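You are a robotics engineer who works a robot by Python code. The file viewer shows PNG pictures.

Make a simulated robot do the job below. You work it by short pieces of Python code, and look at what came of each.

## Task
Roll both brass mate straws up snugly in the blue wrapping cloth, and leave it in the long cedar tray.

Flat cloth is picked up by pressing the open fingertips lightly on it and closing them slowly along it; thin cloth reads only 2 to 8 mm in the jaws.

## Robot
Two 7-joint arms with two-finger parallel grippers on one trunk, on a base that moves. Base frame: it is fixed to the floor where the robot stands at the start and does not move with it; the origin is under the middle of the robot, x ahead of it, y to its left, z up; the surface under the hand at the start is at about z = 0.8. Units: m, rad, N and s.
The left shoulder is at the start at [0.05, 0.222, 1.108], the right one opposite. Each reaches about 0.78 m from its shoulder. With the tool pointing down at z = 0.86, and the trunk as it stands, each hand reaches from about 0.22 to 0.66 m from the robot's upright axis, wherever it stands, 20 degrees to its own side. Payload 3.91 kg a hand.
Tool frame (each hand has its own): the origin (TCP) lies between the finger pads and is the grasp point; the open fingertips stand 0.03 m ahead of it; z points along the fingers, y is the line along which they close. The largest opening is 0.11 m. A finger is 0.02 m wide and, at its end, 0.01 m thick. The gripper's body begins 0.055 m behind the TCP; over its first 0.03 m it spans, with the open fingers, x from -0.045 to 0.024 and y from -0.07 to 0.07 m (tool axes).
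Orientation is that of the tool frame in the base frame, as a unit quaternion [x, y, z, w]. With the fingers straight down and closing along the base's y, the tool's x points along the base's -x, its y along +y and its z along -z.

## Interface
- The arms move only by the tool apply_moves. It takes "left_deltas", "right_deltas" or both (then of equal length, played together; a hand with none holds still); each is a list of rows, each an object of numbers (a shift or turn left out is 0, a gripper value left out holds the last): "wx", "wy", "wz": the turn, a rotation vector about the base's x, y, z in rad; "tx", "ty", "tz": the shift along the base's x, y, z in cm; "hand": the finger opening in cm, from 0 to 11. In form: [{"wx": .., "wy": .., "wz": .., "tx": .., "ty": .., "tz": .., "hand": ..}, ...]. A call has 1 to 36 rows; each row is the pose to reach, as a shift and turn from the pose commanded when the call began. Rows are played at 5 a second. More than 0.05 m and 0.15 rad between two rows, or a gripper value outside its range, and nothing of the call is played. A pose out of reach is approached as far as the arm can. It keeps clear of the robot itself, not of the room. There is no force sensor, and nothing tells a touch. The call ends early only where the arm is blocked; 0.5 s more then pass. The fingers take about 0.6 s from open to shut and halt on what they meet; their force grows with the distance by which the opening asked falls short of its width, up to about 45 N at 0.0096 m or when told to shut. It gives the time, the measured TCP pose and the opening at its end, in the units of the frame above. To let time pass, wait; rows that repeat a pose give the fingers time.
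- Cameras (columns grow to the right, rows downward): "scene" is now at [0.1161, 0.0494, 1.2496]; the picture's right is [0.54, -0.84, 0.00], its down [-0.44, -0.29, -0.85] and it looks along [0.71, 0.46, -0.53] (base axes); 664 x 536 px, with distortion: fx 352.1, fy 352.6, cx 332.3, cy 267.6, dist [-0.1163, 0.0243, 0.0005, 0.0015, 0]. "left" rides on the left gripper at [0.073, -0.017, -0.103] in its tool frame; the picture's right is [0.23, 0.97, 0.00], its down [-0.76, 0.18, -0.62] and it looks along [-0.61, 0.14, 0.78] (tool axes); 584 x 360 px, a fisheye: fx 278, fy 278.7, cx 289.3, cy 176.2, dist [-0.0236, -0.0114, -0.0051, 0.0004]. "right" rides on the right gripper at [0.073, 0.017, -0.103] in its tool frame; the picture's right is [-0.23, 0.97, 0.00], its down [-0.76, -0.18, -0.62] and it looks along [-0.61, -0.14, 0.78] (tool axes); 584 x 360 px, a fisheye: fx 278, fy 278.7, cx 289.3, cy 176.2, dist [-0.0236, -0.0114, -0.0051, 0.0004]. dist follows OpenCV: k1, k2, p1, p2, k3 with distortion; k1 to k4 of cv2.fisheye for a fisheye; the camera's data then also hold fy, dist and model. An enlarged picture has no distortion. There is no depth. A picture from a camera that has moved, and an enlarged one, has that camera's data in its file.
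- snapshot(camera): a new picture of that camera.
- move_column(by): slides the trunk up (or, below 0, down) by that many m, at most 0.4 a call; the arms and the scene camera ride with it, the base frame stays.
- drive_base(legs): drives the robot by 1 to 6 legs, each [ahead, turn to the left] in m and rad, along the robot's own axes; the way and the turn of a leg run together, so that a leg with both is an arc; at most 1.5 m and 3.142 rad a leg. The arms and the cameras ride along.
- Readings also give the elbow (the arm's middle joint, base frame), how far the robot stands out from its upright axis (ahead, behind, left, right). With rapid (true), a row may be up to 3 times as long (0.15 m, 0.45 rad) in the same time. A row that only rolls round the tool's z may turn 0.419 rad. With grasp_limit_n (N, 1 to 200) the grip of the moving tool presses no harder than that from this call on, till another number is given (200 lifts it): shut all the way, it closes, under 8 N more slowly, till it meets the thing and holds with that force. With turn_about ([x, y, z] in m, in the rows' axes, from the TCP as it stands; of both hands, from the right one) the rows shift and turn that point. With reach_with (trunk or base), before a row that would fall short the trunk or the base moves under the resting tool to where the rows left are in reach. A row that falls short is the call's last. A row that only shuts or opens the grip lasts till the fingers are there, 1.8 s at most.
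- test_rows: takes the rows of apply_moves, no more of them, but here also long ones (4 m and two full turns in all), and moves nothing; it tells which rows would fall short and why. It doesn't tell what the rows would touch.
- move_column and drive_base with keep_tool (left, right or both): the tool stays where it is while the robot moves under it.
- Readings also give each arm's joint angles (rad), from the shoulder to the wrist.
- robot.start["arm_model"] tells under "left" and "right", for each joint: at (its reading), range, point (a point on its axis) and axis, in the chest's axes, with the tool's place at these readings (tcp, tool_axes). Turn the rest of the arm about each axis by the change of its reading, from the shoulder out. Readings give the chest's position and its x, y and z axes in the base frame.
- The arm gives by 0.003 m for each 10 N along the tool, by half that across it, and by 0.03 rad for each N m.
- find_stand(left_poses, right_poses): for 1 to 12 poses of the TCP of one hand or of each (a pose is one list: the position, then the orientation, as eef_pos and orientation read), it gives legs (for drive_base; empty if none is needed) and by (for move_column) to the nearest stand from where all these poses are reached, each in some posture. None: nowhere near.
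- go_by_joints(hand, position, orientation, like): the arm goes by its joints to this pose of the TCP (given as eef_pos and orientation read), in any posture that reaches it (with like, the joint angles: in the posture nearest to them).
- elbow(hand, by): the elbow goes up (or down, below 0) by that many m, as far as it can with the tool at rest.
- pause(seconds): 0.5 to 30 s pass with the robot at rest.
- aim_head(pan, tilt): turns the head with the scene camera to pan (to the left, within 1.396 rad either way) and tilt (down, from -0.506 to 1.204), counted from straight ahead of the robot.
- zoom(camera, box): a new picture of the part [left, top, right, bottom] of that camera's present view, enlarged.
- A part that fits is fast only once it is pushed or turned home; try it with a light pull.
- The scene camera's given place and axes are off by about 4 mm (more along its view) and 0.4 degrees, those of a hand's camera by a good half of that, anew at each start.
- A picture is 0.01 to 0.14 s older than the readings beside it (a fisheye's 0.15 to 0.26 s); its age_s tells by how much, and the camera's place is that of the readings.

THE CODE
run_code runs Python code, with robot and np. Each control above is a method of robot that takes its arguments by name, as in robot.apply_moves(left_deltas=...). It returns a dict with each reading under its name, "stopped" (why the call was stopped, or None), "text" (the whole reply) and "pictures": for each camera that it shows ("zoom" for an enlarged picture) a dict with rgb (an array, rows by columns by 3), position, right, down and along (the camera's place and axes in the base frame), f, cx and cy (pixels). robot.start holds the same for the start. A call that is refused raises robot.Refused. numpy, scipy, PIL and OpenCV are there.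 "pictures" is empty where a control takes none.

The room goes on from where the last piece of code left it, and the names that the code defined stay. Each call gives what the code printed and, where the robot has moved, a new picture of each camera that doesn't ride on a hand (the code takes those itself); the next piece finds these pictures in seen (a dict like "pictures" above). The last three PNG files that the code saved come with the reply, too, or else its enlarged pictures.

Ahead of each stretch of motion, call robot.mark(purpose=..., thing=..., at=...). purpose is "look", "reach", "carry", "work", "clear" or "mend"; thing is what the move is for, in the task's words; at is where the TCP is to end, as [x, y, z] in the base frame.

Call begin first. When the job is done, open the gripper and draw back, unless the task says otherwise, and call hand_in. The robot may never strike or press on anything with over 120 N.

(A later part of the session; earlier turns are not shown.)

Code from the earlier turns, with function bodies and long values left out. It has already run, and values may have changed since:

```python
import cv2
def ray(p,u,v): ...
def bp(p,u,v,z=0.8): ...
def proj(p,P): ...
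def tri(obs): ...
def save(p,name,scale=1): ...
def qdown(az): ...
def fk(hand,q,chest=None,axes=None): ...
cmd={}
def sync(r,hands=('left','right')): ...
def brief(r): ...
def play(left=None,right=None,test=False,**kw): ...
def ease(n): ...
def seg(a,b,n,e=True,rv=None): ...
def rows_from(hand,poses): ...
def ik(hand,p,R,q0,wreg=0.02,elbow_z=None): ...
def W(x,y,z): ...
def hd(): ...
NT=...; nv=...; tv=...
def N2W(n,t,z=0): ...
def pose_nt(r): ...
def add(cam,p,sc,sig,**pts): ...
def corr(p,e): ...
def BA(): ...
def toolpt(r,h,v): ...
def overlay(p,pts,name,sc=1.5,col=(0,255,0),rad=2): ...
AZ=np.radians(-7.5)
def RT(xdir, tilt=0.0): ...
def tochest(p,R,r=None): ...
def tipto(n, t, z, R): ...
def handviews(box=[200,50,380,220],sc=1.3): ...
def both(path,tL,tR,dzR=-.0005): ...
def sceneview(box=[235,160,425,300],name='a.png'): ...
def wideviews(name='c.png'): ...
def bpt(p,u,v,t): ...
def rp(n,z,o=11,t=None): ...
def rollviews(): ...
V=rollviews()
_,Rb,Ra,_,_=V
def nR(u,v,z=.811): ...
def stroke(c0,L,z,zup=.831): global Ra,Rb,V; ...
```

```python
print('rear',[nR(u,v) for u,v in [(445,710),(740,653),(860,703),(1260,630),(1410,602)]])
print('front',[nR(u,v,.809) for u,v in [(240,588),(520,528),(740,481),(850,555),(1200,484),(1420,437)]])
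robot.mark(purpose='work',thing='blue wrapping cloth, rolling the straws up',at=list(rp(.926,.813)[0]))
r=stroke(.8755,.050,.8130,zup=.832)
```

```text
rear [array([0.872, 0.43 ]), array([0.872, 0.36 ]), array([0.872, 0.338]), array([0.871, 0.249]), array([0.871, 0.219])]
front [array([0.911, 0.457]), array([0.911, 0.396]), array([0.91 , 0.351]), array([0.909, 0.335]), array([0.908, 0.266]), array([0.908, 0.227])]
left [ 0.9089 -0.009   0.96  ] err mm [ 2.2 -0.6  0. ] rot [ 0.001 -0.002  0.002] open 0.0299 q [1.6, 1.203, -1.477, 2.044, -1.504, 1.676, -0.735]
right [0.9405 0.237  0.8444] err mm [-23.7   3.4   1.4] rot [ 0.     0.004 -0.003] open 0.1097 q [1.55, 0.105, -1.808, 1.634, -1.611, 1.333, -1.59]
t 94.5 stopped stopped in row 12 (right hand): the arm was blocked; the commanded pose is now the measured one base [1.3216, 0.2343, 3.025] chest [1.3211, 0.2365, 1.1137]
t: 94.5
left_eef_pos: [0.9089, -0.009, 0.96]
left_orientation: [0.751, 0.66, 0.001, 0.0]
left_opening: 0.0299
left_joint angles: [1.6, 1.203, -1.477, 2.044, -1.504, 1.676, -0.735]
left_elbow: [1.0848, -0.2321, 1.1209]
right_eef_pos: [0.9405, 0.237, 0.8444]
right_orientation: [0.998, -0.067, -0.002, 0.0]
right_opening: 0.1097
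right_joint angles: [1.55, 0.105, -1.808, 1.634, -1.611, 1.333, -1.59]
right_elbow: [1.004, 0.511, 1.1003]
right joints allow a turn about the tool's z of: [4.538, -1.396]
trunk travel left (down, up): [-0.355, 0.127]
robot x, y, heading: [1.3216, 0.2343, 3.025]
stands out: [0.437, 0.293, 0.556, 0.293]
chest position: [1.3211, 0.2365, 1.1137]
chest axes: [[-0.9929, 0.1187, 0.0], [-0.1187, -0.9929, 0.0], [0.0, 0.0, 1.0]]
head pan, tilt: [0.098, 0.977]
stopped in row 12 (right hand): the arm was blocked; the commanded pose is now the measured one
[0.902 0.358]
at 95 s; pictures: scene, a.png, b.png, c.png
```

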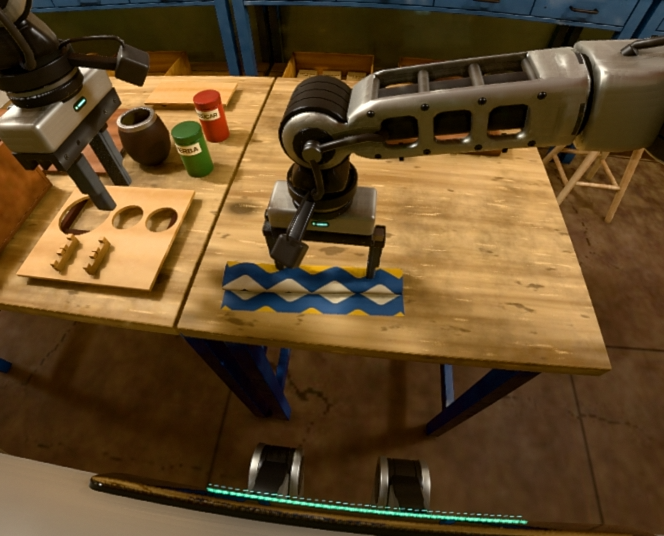

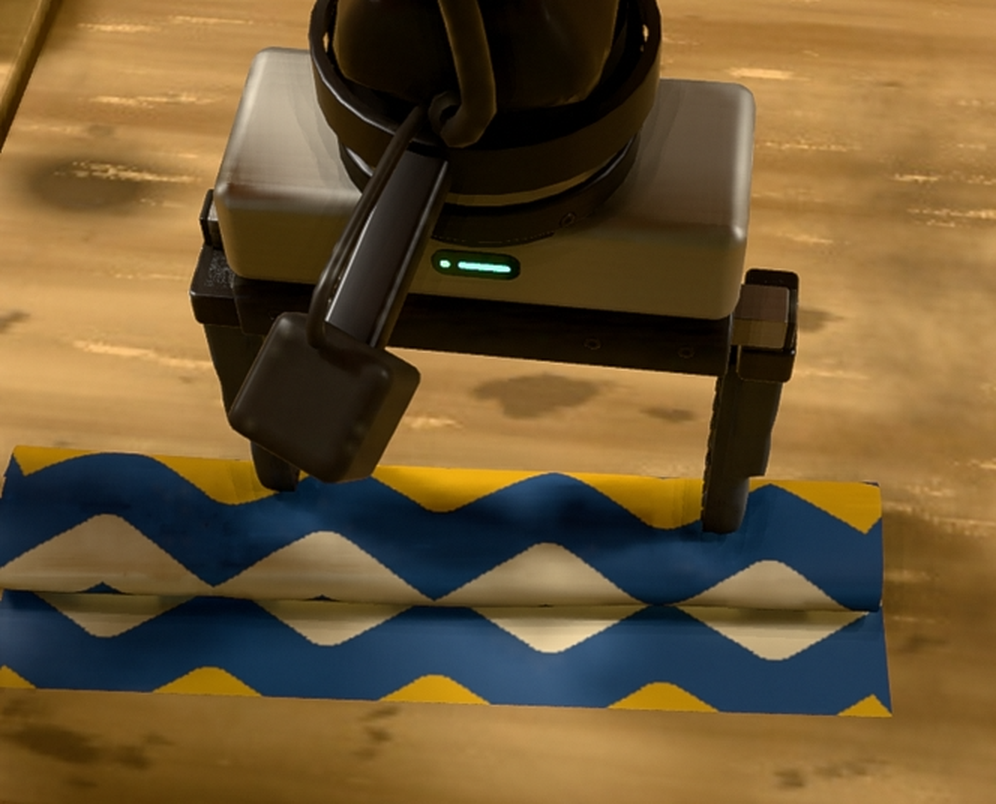

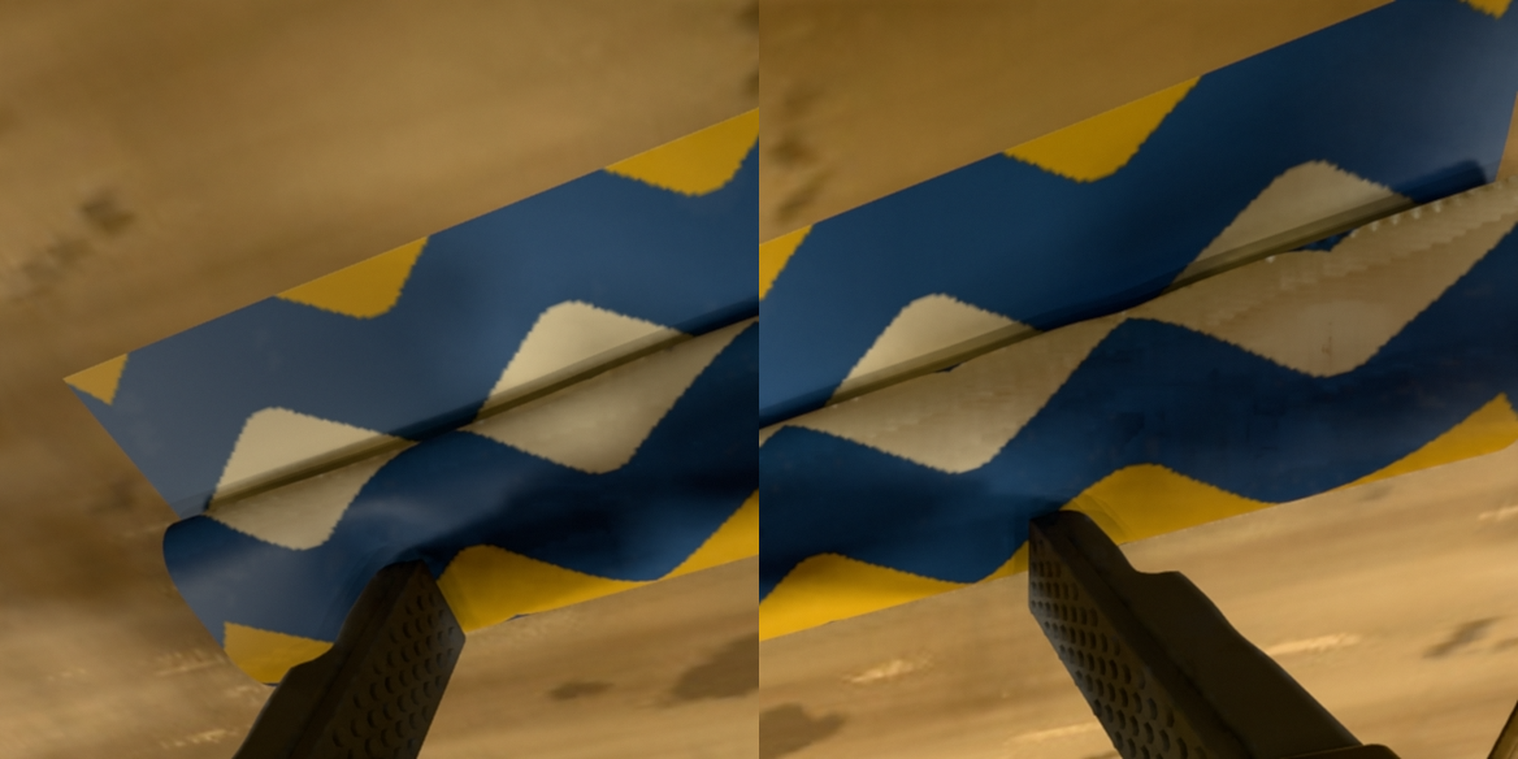

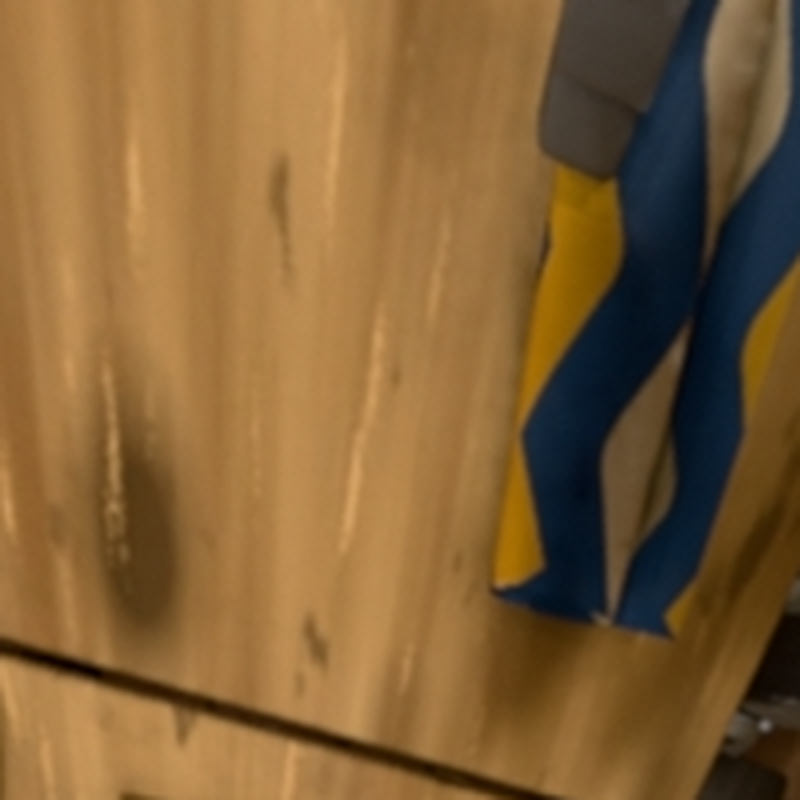

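```python
sync(r,('right',));cmd['right'][2]=11
print('rear',[nR(u,v) for u,v in [(275,685),(480,628),(740,560),(860,610),(1100,550),(1300,498),(1500,447)]])
print('front',[nR(u,v,.809) for u,v in [(190,518),(450,432),(740,322),(850,402),(1150,303),(1500,182)]])
print('edge',[nR(u,v,.801) for u,v in [(64,380),(427,237),(759-1,108),(1200,75),(1400,2)]])
Za_=sceneview([210,245,310,325],'a.png');Zb_=sceneview([320,245,420,325],'b.png')
Rw_=robot.zoom(camera='right',box=[0,0,584,360])['pictures']['zoom'];save(Rw_['rgb'][150:350,150:450],'c.png',4)
```

```text
rear [array([0.887, 0.461]), array([0.891, 0.41 ]), array([0.894, 0.354]), array([0.897, 0.334]), array([0.899, 0.285]), array([0.901, 0.248]), array([0.903, 0.215])]
front [array([0.927, 0.455]), array([0.931, 0.399]), array([0.937, 0.344]), array([0.938, 0.33 ]), array([0.941, 0.279]), array([0.946, 0.229])]
edge [array([0.953, 0.466]), array([0.959, 0.391]), array([0.964, 0.335]), array([0.969, 0.271]), array([0.97 , 0.244])]
at 95 s; pictures: a.png, b.png, c.png
```

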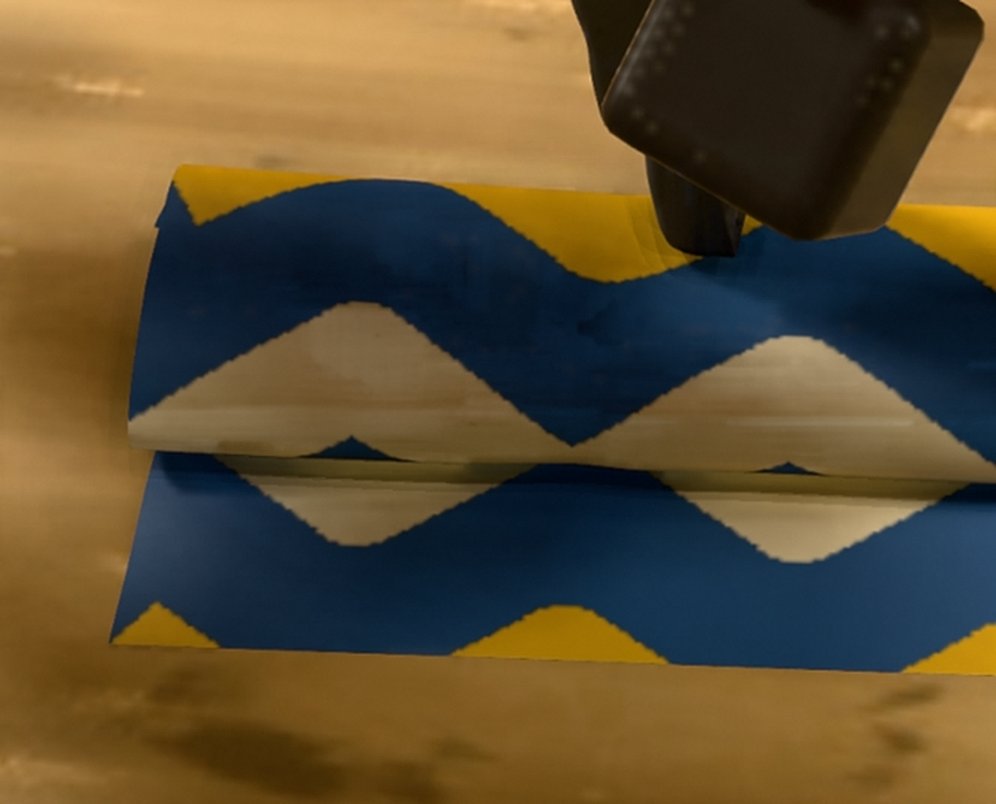

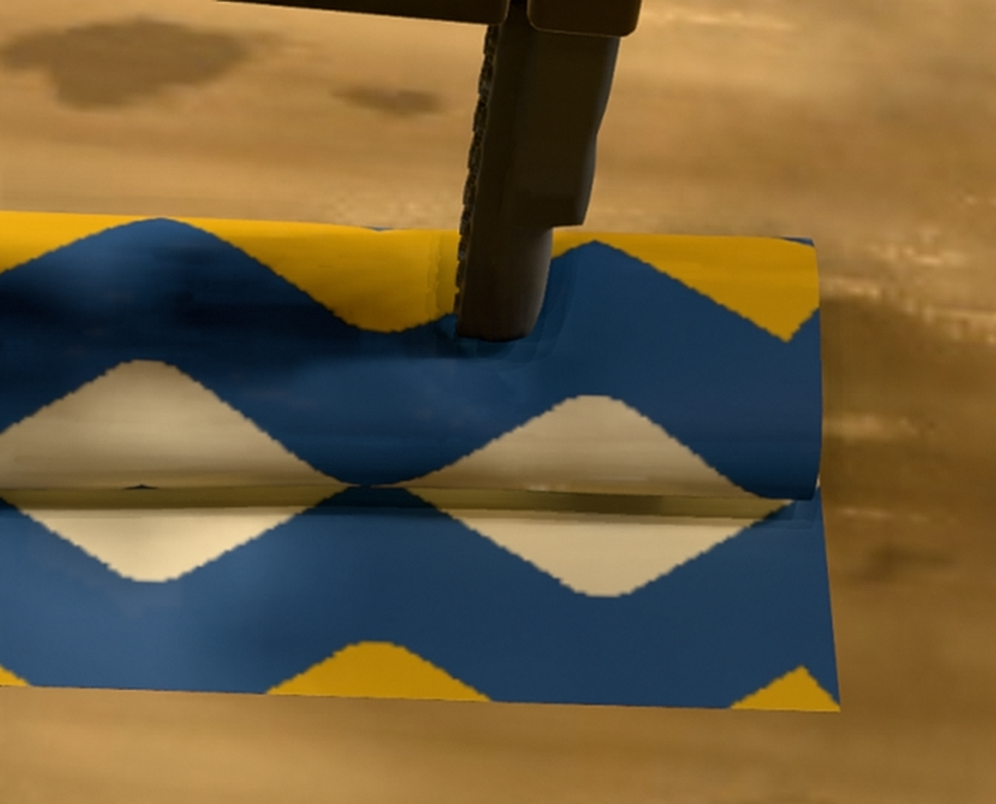

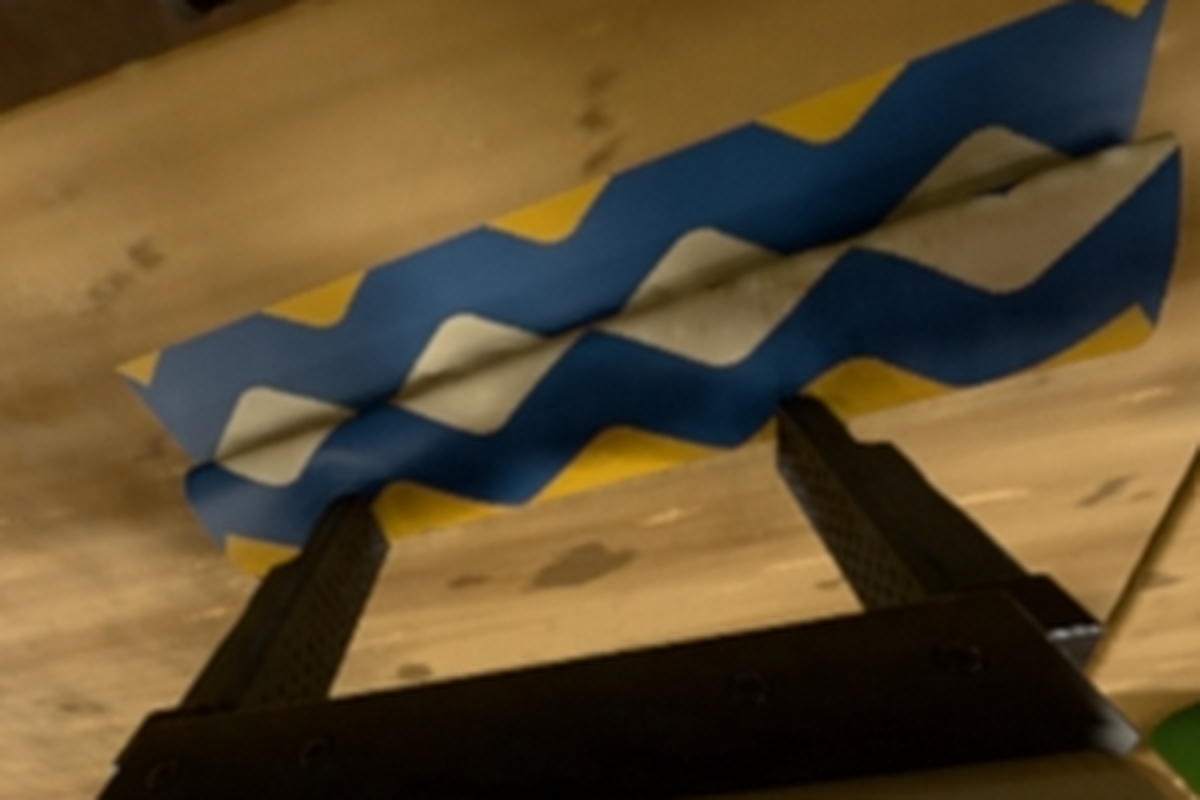

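```python
yaw=np.radians(4.1);RP=qdown(AZ+yaw)
def rp(n,z,o=11,t=None): return (tipto(n,.3585+(n-.905)*np.tan(yaw) if t is None else t,z,RP),RP,o)
robot.mark(purpose='mend',thing='blue wrapping cloth, rolling the straws up',at=list(rp(.94,.815)[0]))
p=cmd['right'][0]
P=[(p+[0,0,.007],cmd['right'][1],11),rp(.905,.827),rp(.909,.826),rp(.910,.820),rp(.910,.8152),rp(.910,.8152),rp(.910,.8152)]
r=play(right=P);print(NT(r['right_eef_pos']))
V=rollviews();_,Rb,Ra,_,_=V
```

```text
left [ 0.9089 -0.009   0.9599] err mm [ 2.2 -0.6 -0.1] rot [ 0.001 -0.002  0.002] open 0.0299 q [1.6, 1.203, -1.477, 2.044, -1.504, 1.676, -0.735]
right [0.9494 0.2383 0.8452] err mm [ 0.3  1.3 -0. ] rot [ 0.     0.004 -0.007] open 0.1097 q [1.555, 0.117, -1.808, 1.677, -1.616, 1.333, -1.627]
t 96.0 stopped None base [1.3216, 0.2343, 3.025] chest [1.3211, 0.2365, 1.1137]
[0.91 0.36]
at 96 s; pictures: scene, a.png, b.png, c.png
```

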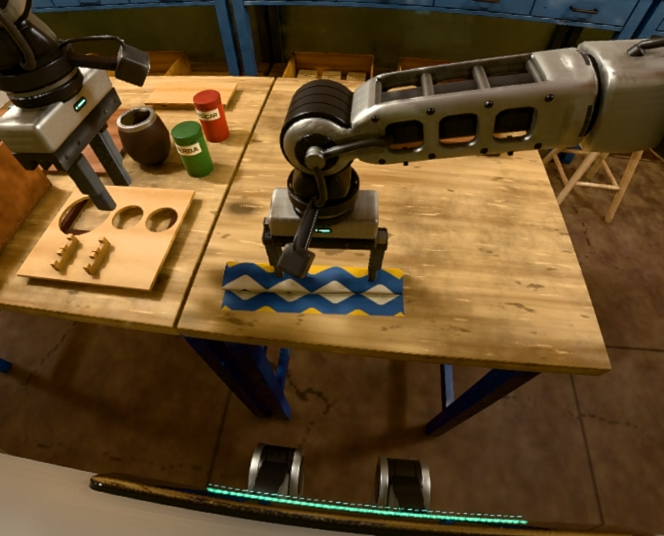

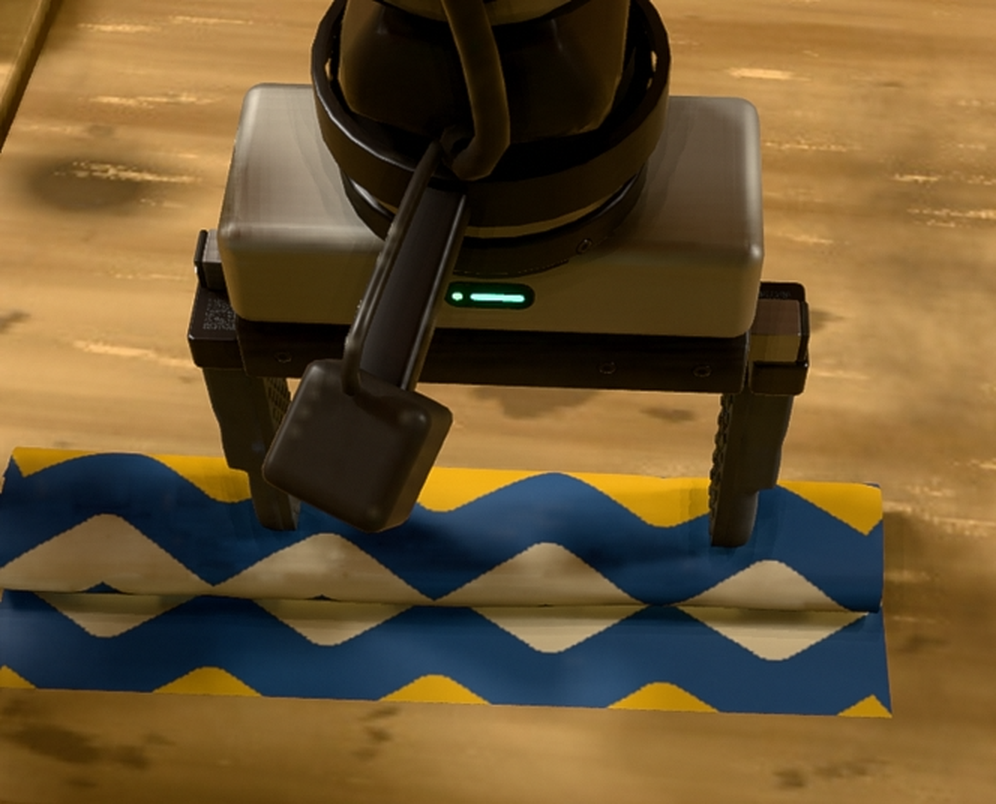

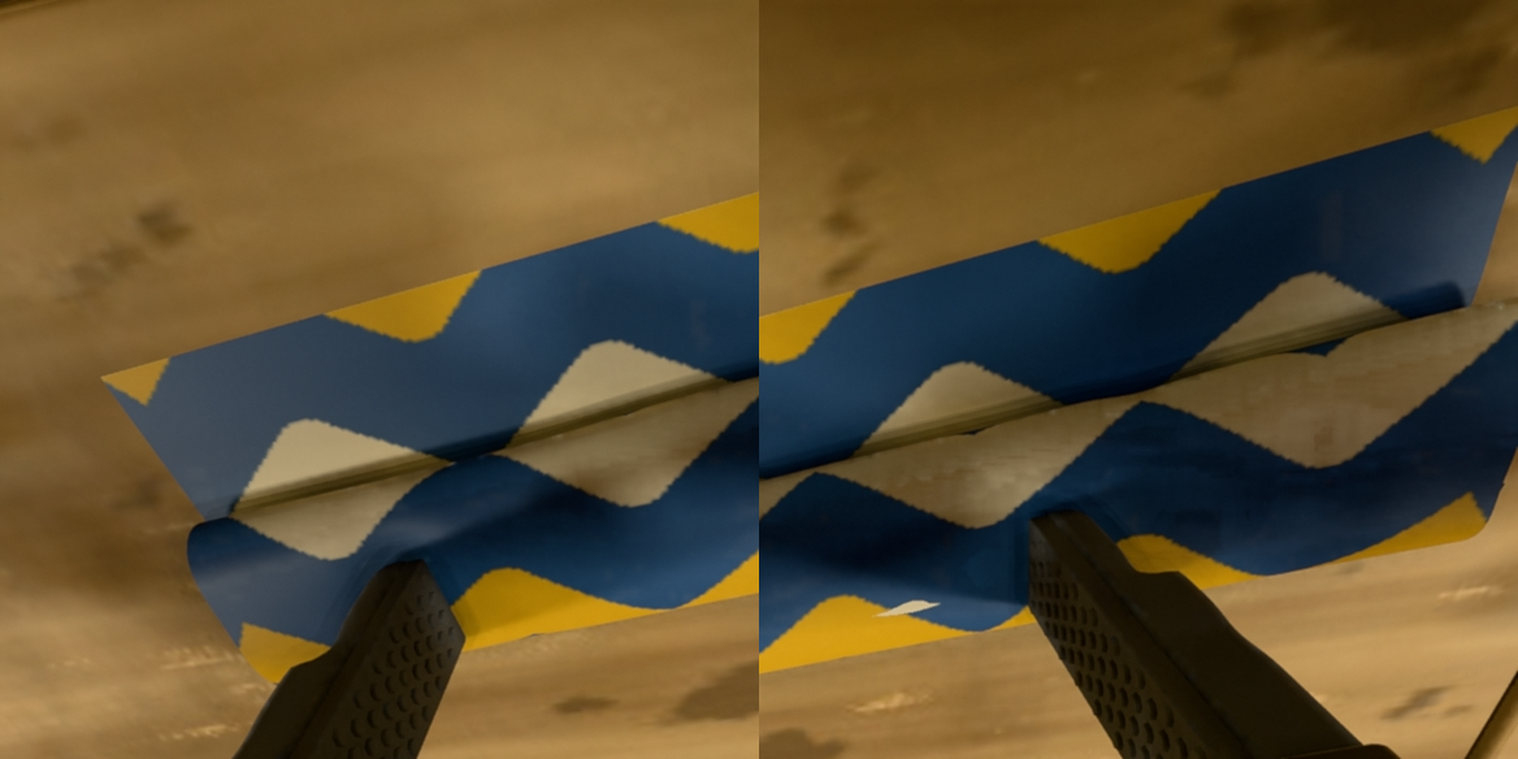

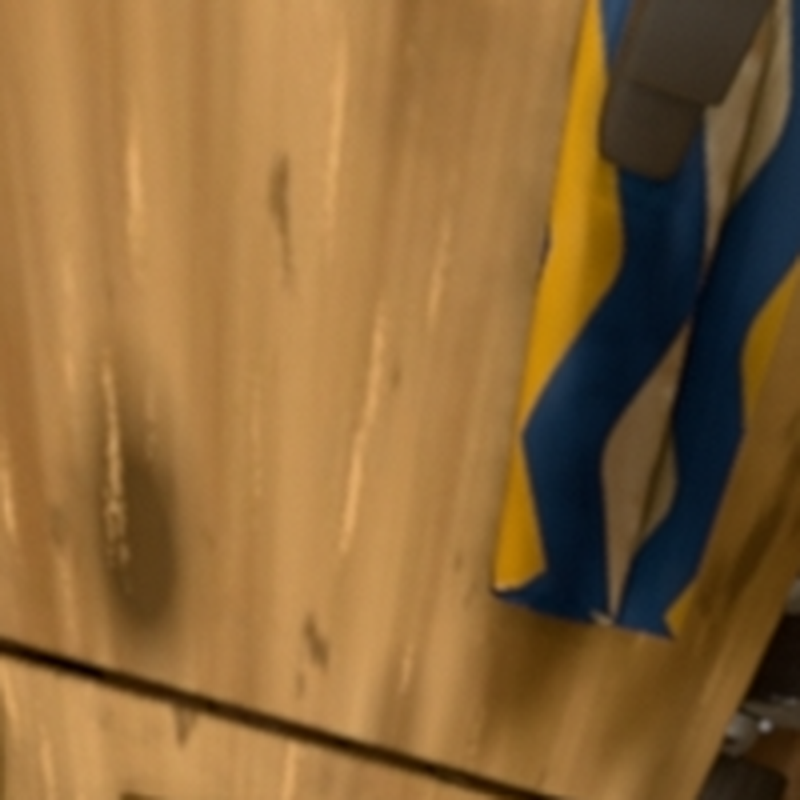

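```python
robot.mark(purpose='work',thing='blue wrapping cloth, rolling the straws up',at=list(rp(.93,.8132)[0]))
P=[rp(.910,.8132),rp(.912,.8130),rp(.916,.8130),rp(.920,.8130),rp(.924,.8130),rp(.927,.8130)]
r=play(right=P);print(NT(r['right_eef_pos']))
V=rollviews();_,Rb,Ra,_,_=V
```

```text
left [ 0.909  -0.0089  0.9599] err mm [ 2.3 -0.5 -0.1] rot [ 0.001 -0.002  0.002] open 0.0299 q [1.6, 1.203, -1.478, 2.044, -1.504, 1.676, -0.735]
right [0.9644 0.2363 0.8451] err mm [-1.7  0.3  2.1] rot [-0.004  0.006 -0.005] open 0.1097 q [1.553, 0.12, -1.813, 1.737, -1.635, 1.33, -1.569]
t 97.7 stopped None base [1.3216, 0.2343, 3.025] chest [1.3213, 0.2366, 1.1138]
[0.925 0.36 ]
at 98 s; pictures: scene, a.png, b.png, c.png
```

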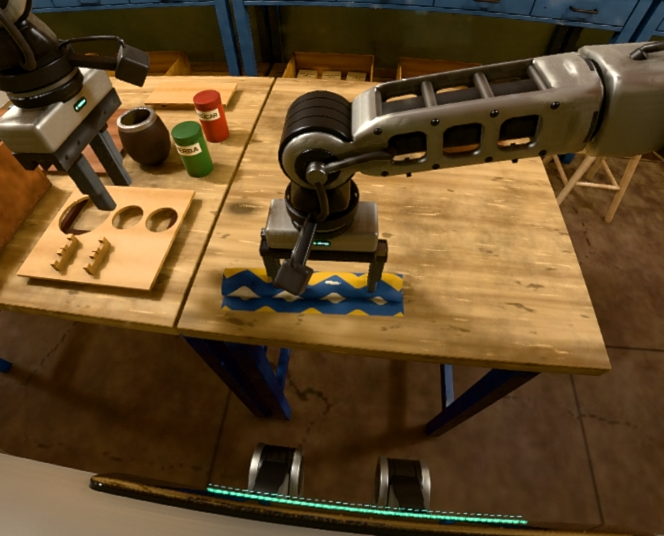

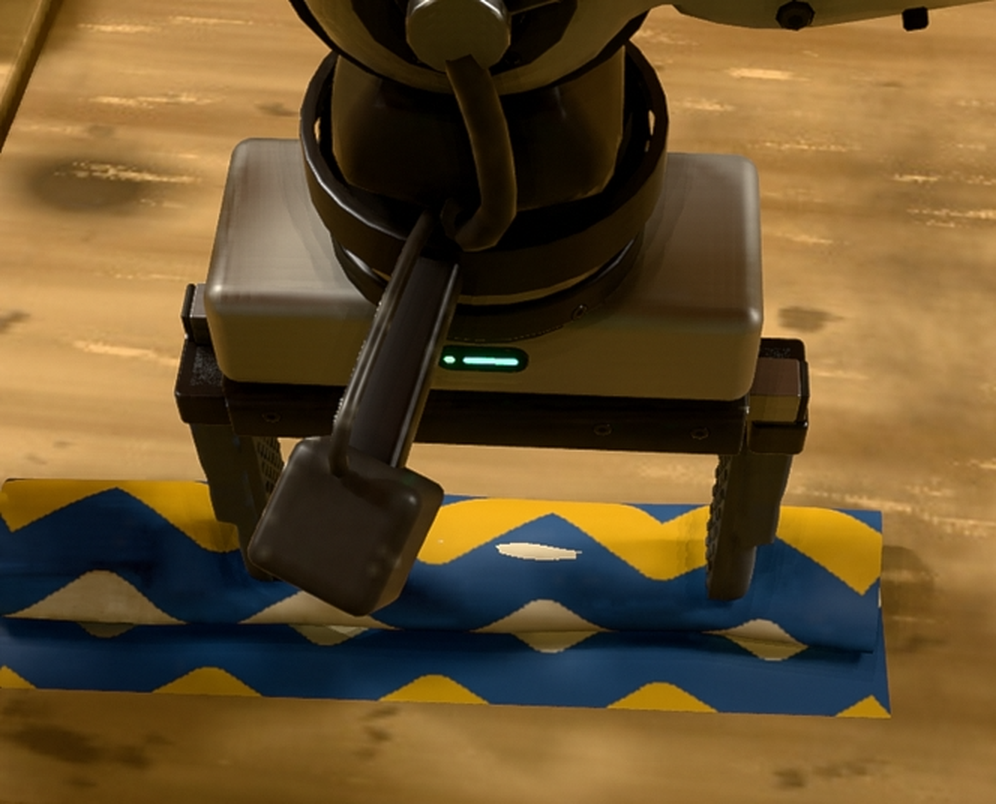

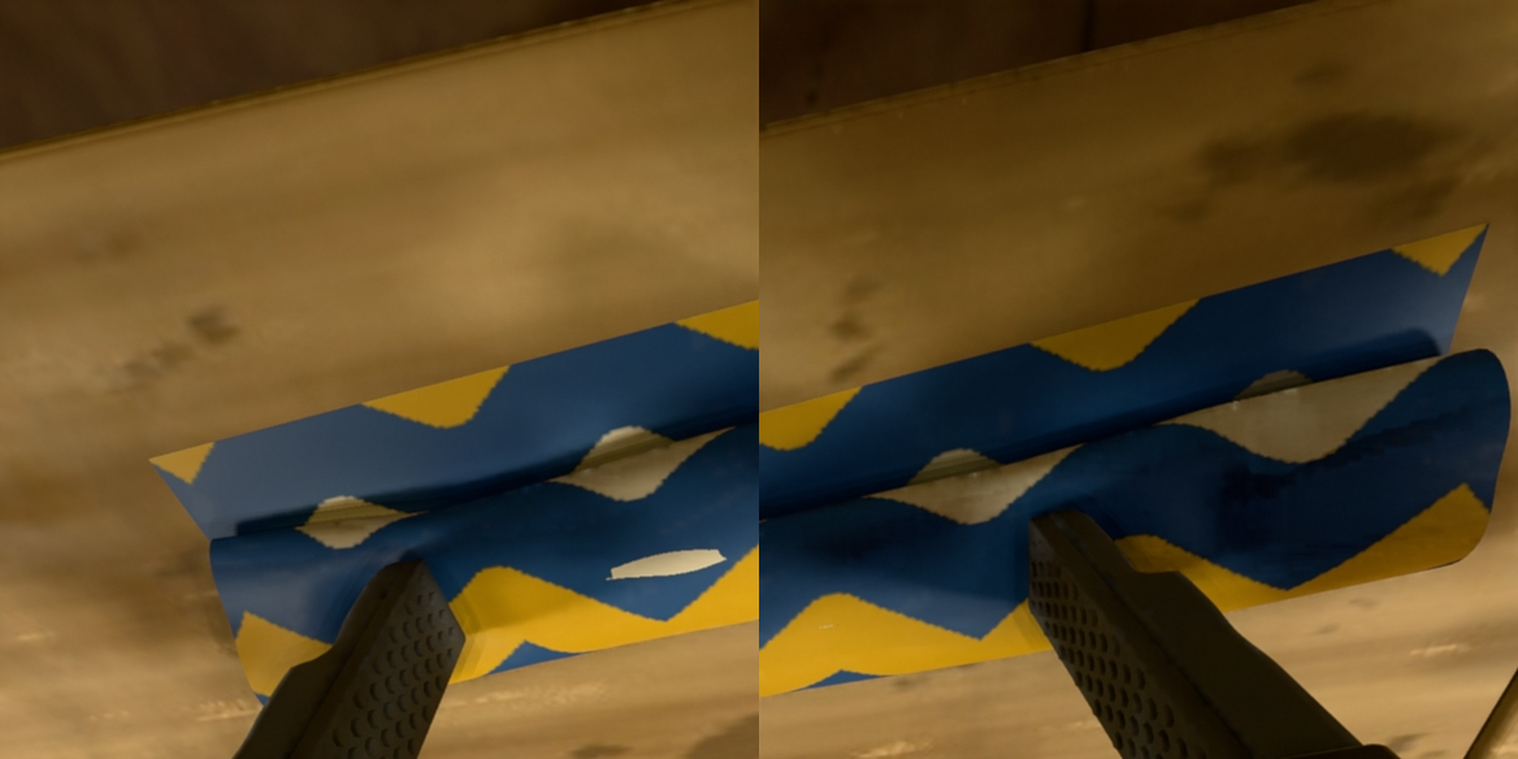

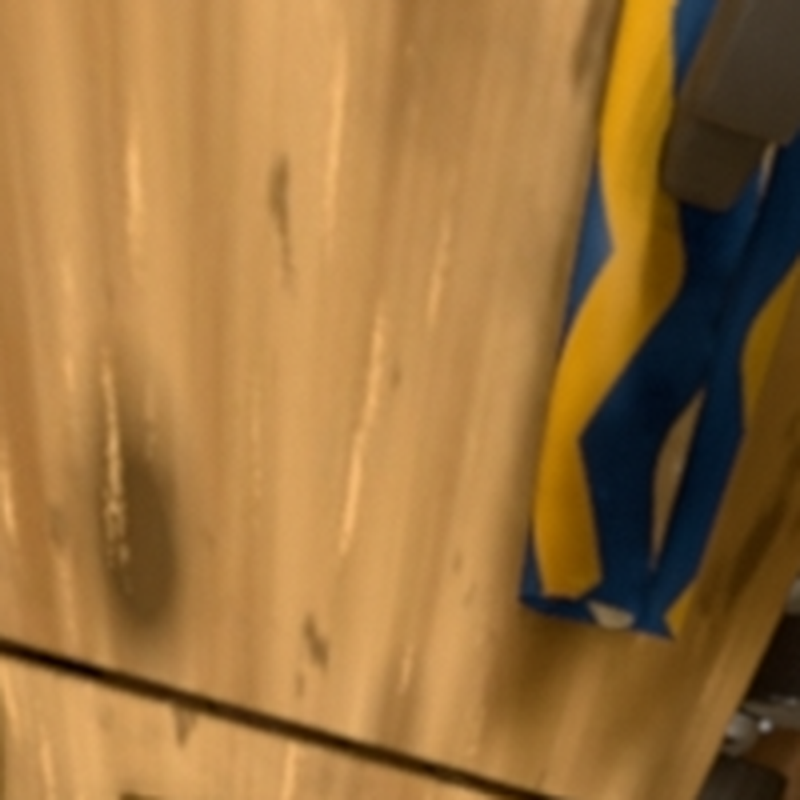

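```python
P=[rp(.931,.8130),rp(.935,.8130),rp(.939,.8130),rp(.942,.8130)]
r=play(right=P);print(NT(r['right_eef_pos']))
V=rollviews();_,Rb,Ra,Rw_,_=V
def ortho(p,z,n0=.86,n1=1.02,t0=.19,t1=.50,res=.0003):
    ns=np.arange(n0,n1,res);ts=np.arange(t0,t1,res);Nn,Tt=np.meshgrid(ns,ts,indexing='ij')
    X=Nn[...,None]*nv+Tt[...,None]*tv+np.array([0,0,z])
    uv=proj(p,X.reshape(-1,3)).reshape(Nn.shape+(2,)).astype(np.float32)
    im=cv2.remap(np.ascontiguousarray(p['rgb']).astype(np.uint8),uv[...,0],uv[...,1],cv2.INTER_CUBIC)
    for n in np.arange(np.ceil(n0*100)/100,n1,.01):
        y=int((n-n0)/res);cv2.line(im,(0,y),(14,y),(0,255,0),1);cv2.line(im,(im.shape[1]-14,y),(im.shape[1],y),(0,255,0),1);cv2.putText(im,'%.2f'%n,(16,y+4),0,.38,(0,255,0),1)
    for t in np.arange(np.ceil(t0*50)/50,t1,.02):
        x=int((t-t0)/res);cv2.line(im,(x,0),(x,12),(0,255,0),1);cv2.putText(im,'%.2f'%t,(x-14,24),0,.38,(0,255,0),1)
    return im
save(ortho(Rw_,.808),'c.png',1.2)
```

```text
left [ 0.909  -0.0089  0.96  ] err mm [ 2.3 -0.5  0. ] rot [ 0.001 -0.002  0.002] open 0.0299 q [1.6, 1.203, -1.478, 2.044, -1.504, 1.676, -0.735]
right [0.98   0.2346 0.8429] err mm [-1.1 -0.5 -0.1] rot [-0.008  0.004 -0.007] open 0.1097 q [1.555, 0.124, -1.817, 1.796, -1.649, 1.328, -1.511]
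t 98.8 stopped None base [1.3216, 0.2343, 3.025] chest [1.3213, 0.2366, 1.1137]
[0.941 0.361]
at 99 s; pictures: scene, a.png, b.png, c.png
```

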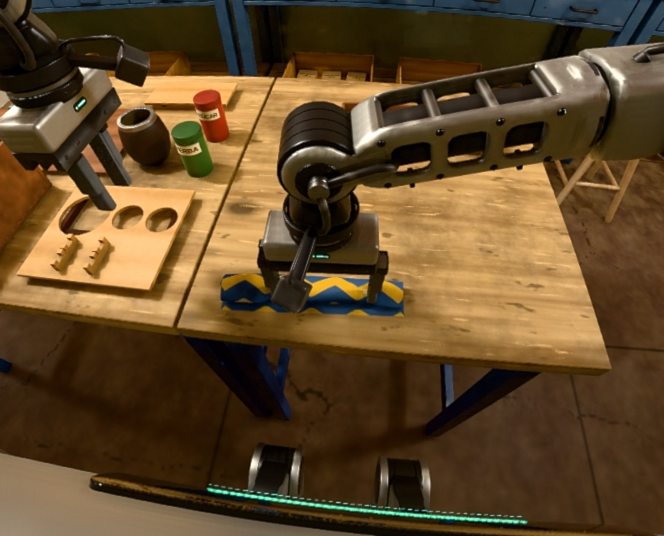

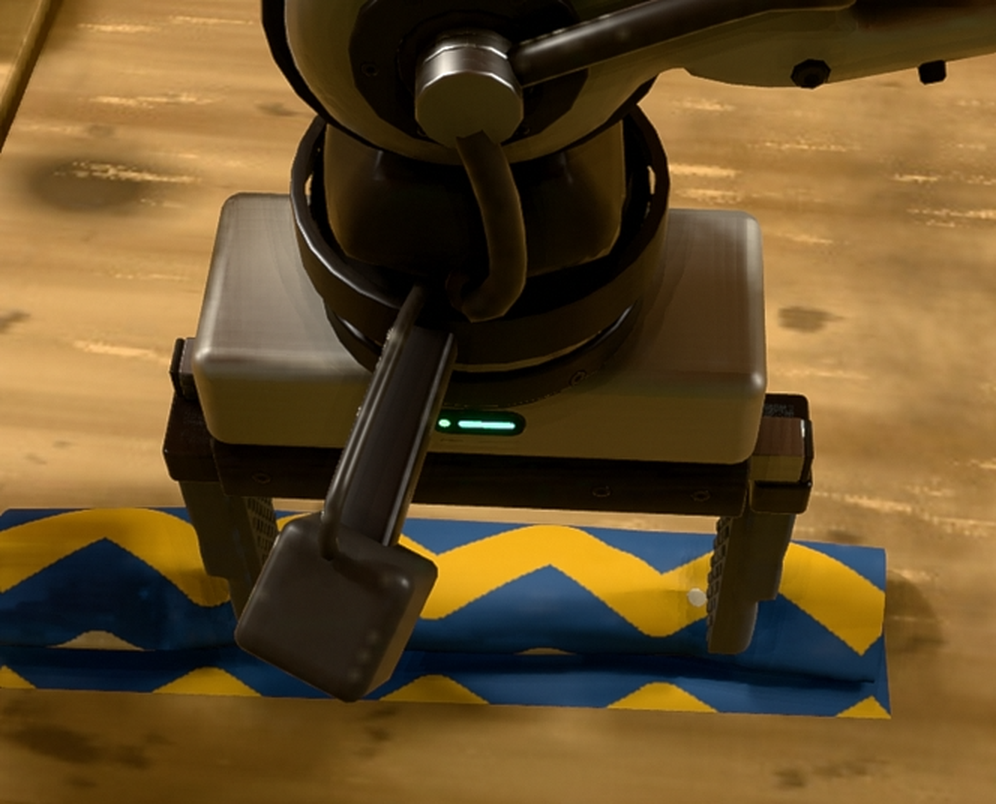

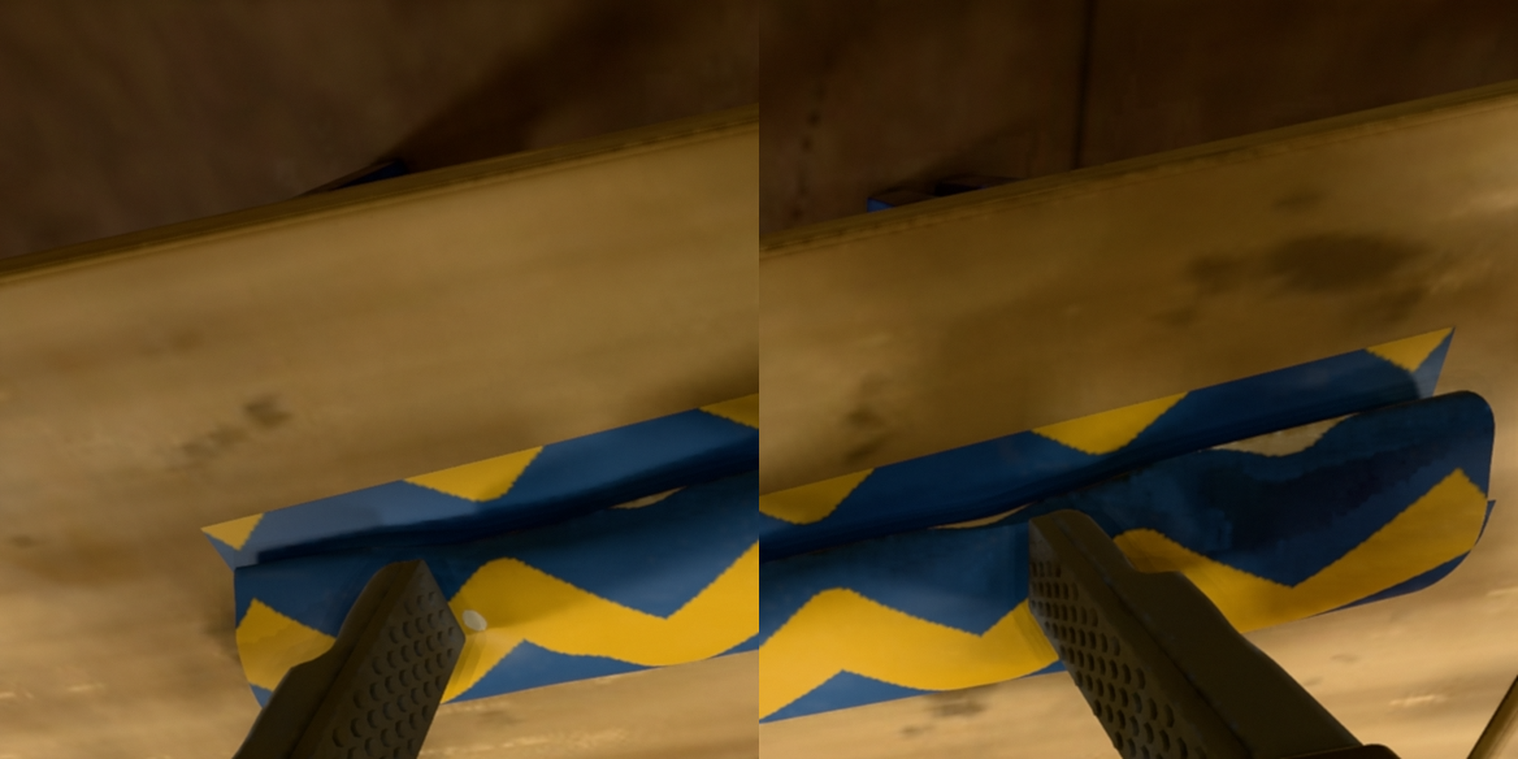

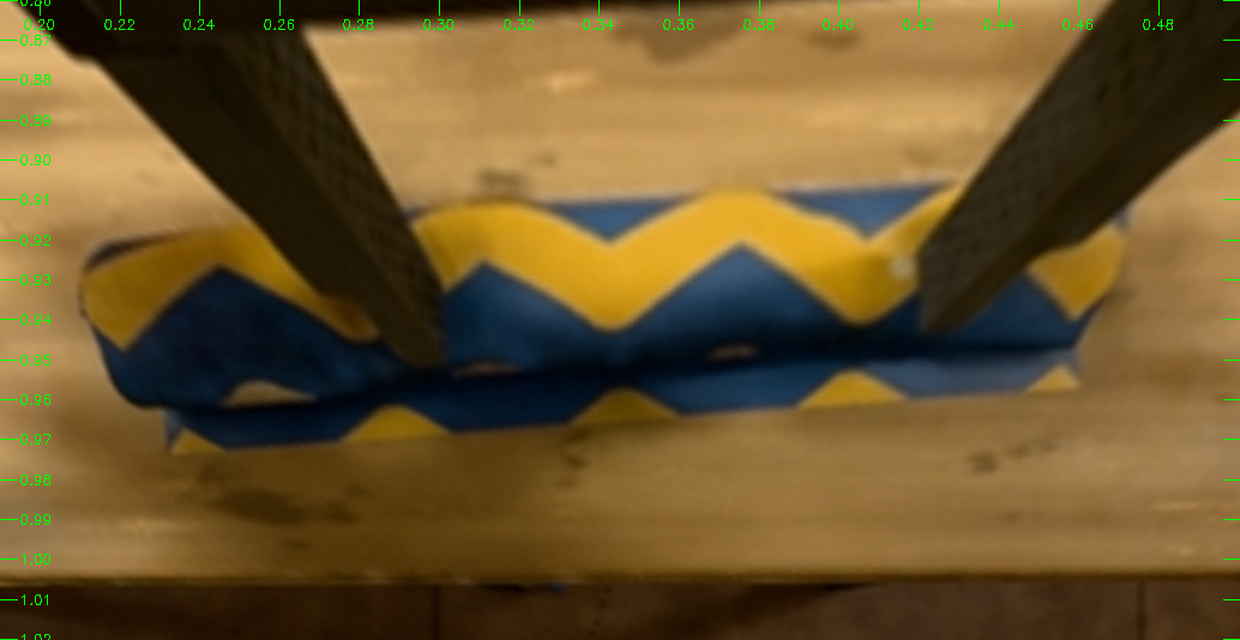

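```python
def stroke(c0,L,z,zup=.833):
    p=cmd['right'][0];c=float(p@nv);zz=p[2]-.03
    P=[rp(c,zz+.008),rp(c-.003,zup-.003),rp(c+(c0-c)*.6,zup),rp(c0,zup-.006),rp(c0,z+.005),rp(c0,z)]
    n=int(np.ceil(L/.005))
    P+=[rp(c0+L*t,z) for t in ease(n)]
    r=play(right=P);print(NT(r['right_eef_pos']))
    if r['stopped']: sync(r,('right',));cmd['right'][2]=11
    global V,Rb,Ra,Rw_
    V=rollviews();_,Rb,Ra,Rw_,_=V
    save(ortho(Rw_,.808),'c.png',1.2)
    return r
robot.mark(purpose='work',thing='blue wrapping cloth, rolling the straws up',at=list(rp(.954,.8131)[0]))
r=stroke(.915,.040,.8131)
```

```text
left [ 0.9091 -0.0089  0.9599] err mm [ 2.4 -0.5 -0.1] rot [ 0.001 -0.002  0.002] open 0.0299 q [1.6, 1.203, -1.478, 2.044, -1.504, 1.676, -0.735]
right [0.9925 0.2346 0.8447] err mm [-1.6  0.3  1.6] rot [-0.004  0.006 -0.005] open 0.1099 q [1.552, 0.124, -1.815, 1.84, -1.662, 1.333, -1.468]
t 102.1 stopped None base [1.3216, 0.2343, 3.025] chest [1.3214, 0.2366, 1.1137]
[0.953 0.362]
at 102 s; pictures: scene, a.png, b.png, c.png
```

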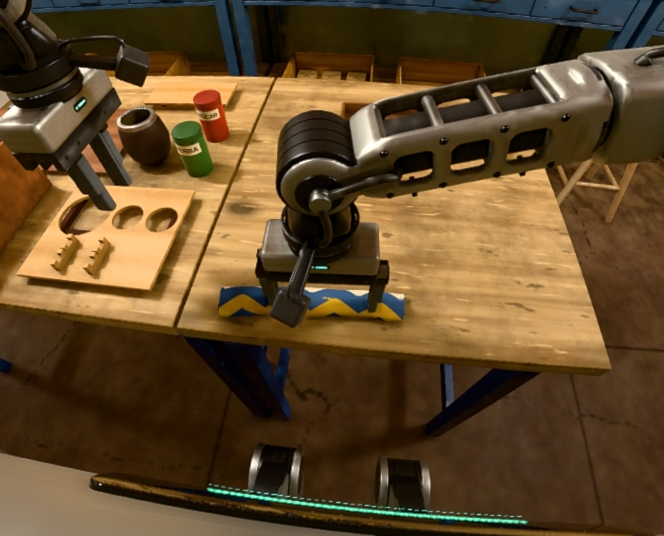

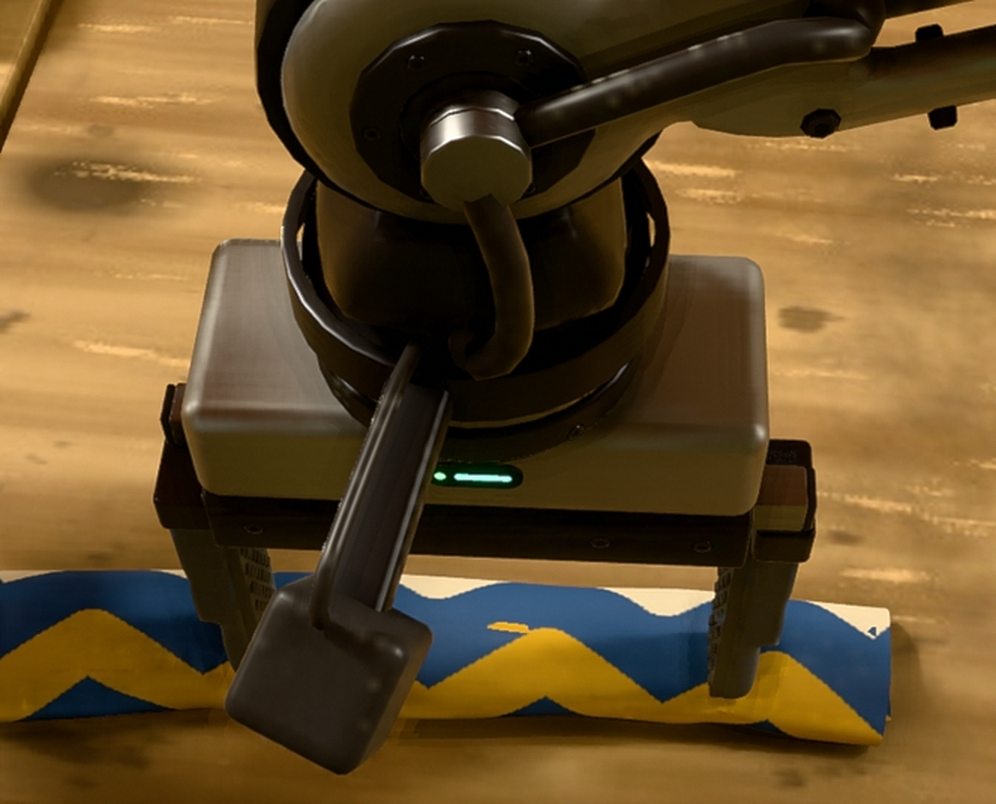

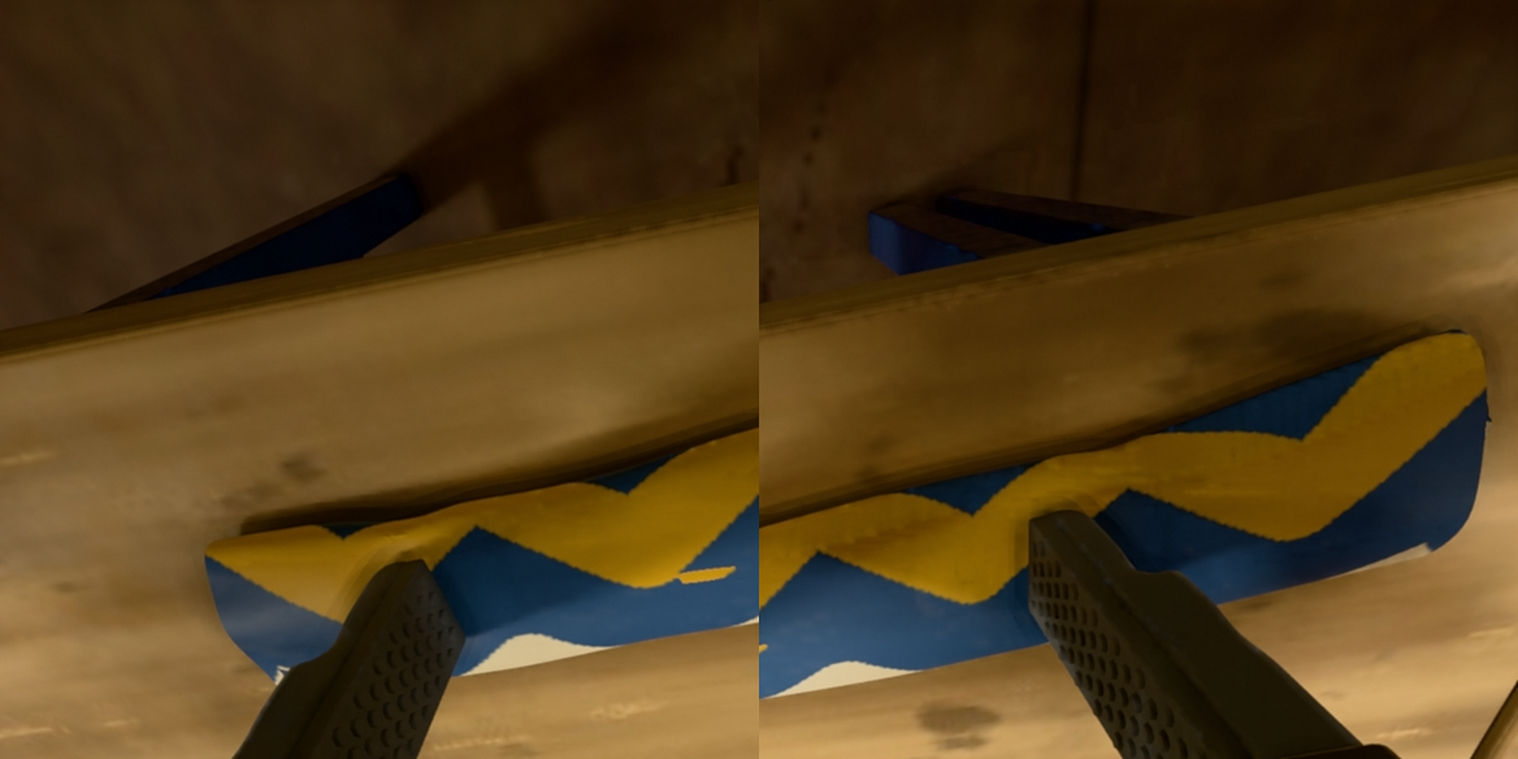

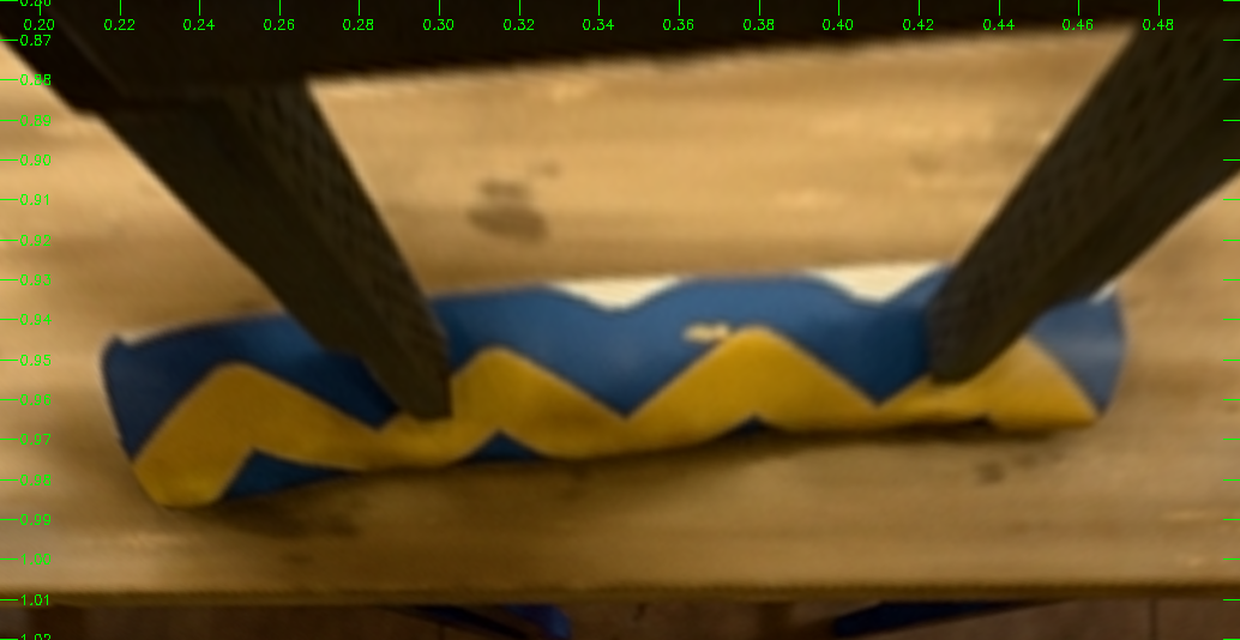

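```python
robot.mark(purpose='work',thing='blue wrapping cloth, rolling the straws up',at=list(rp(.975,.8131)[0]))
r=stroke(.936,.040,.8131)
```

```text
left [ 0.909  -0.0089  0.9599] err mm [ 2.3 -0.5 -0.1] rot [ 0.001 -0.002  0.002] open 0.0299 q [1.6, 1.203, -1.478, 2.044, -1.504, 1.676, -0.735]
right [1.0139 0.2329 0.8441] err mm [-1.2 -0.2  1. ] rot [-0.008  0.004 -0.007] open 0.1096 q [1.548, 0.12, -1.817, 1.904, -1.681, 1.337, -1.396]
t 105.2 stopped None base [1.3216, 0.2343, 3.025] chest [1.3213, 0.2366, 1.1137]
[0.975 0.363]
at 105 s; pictures: scene, a.png, b.png, c.png
```

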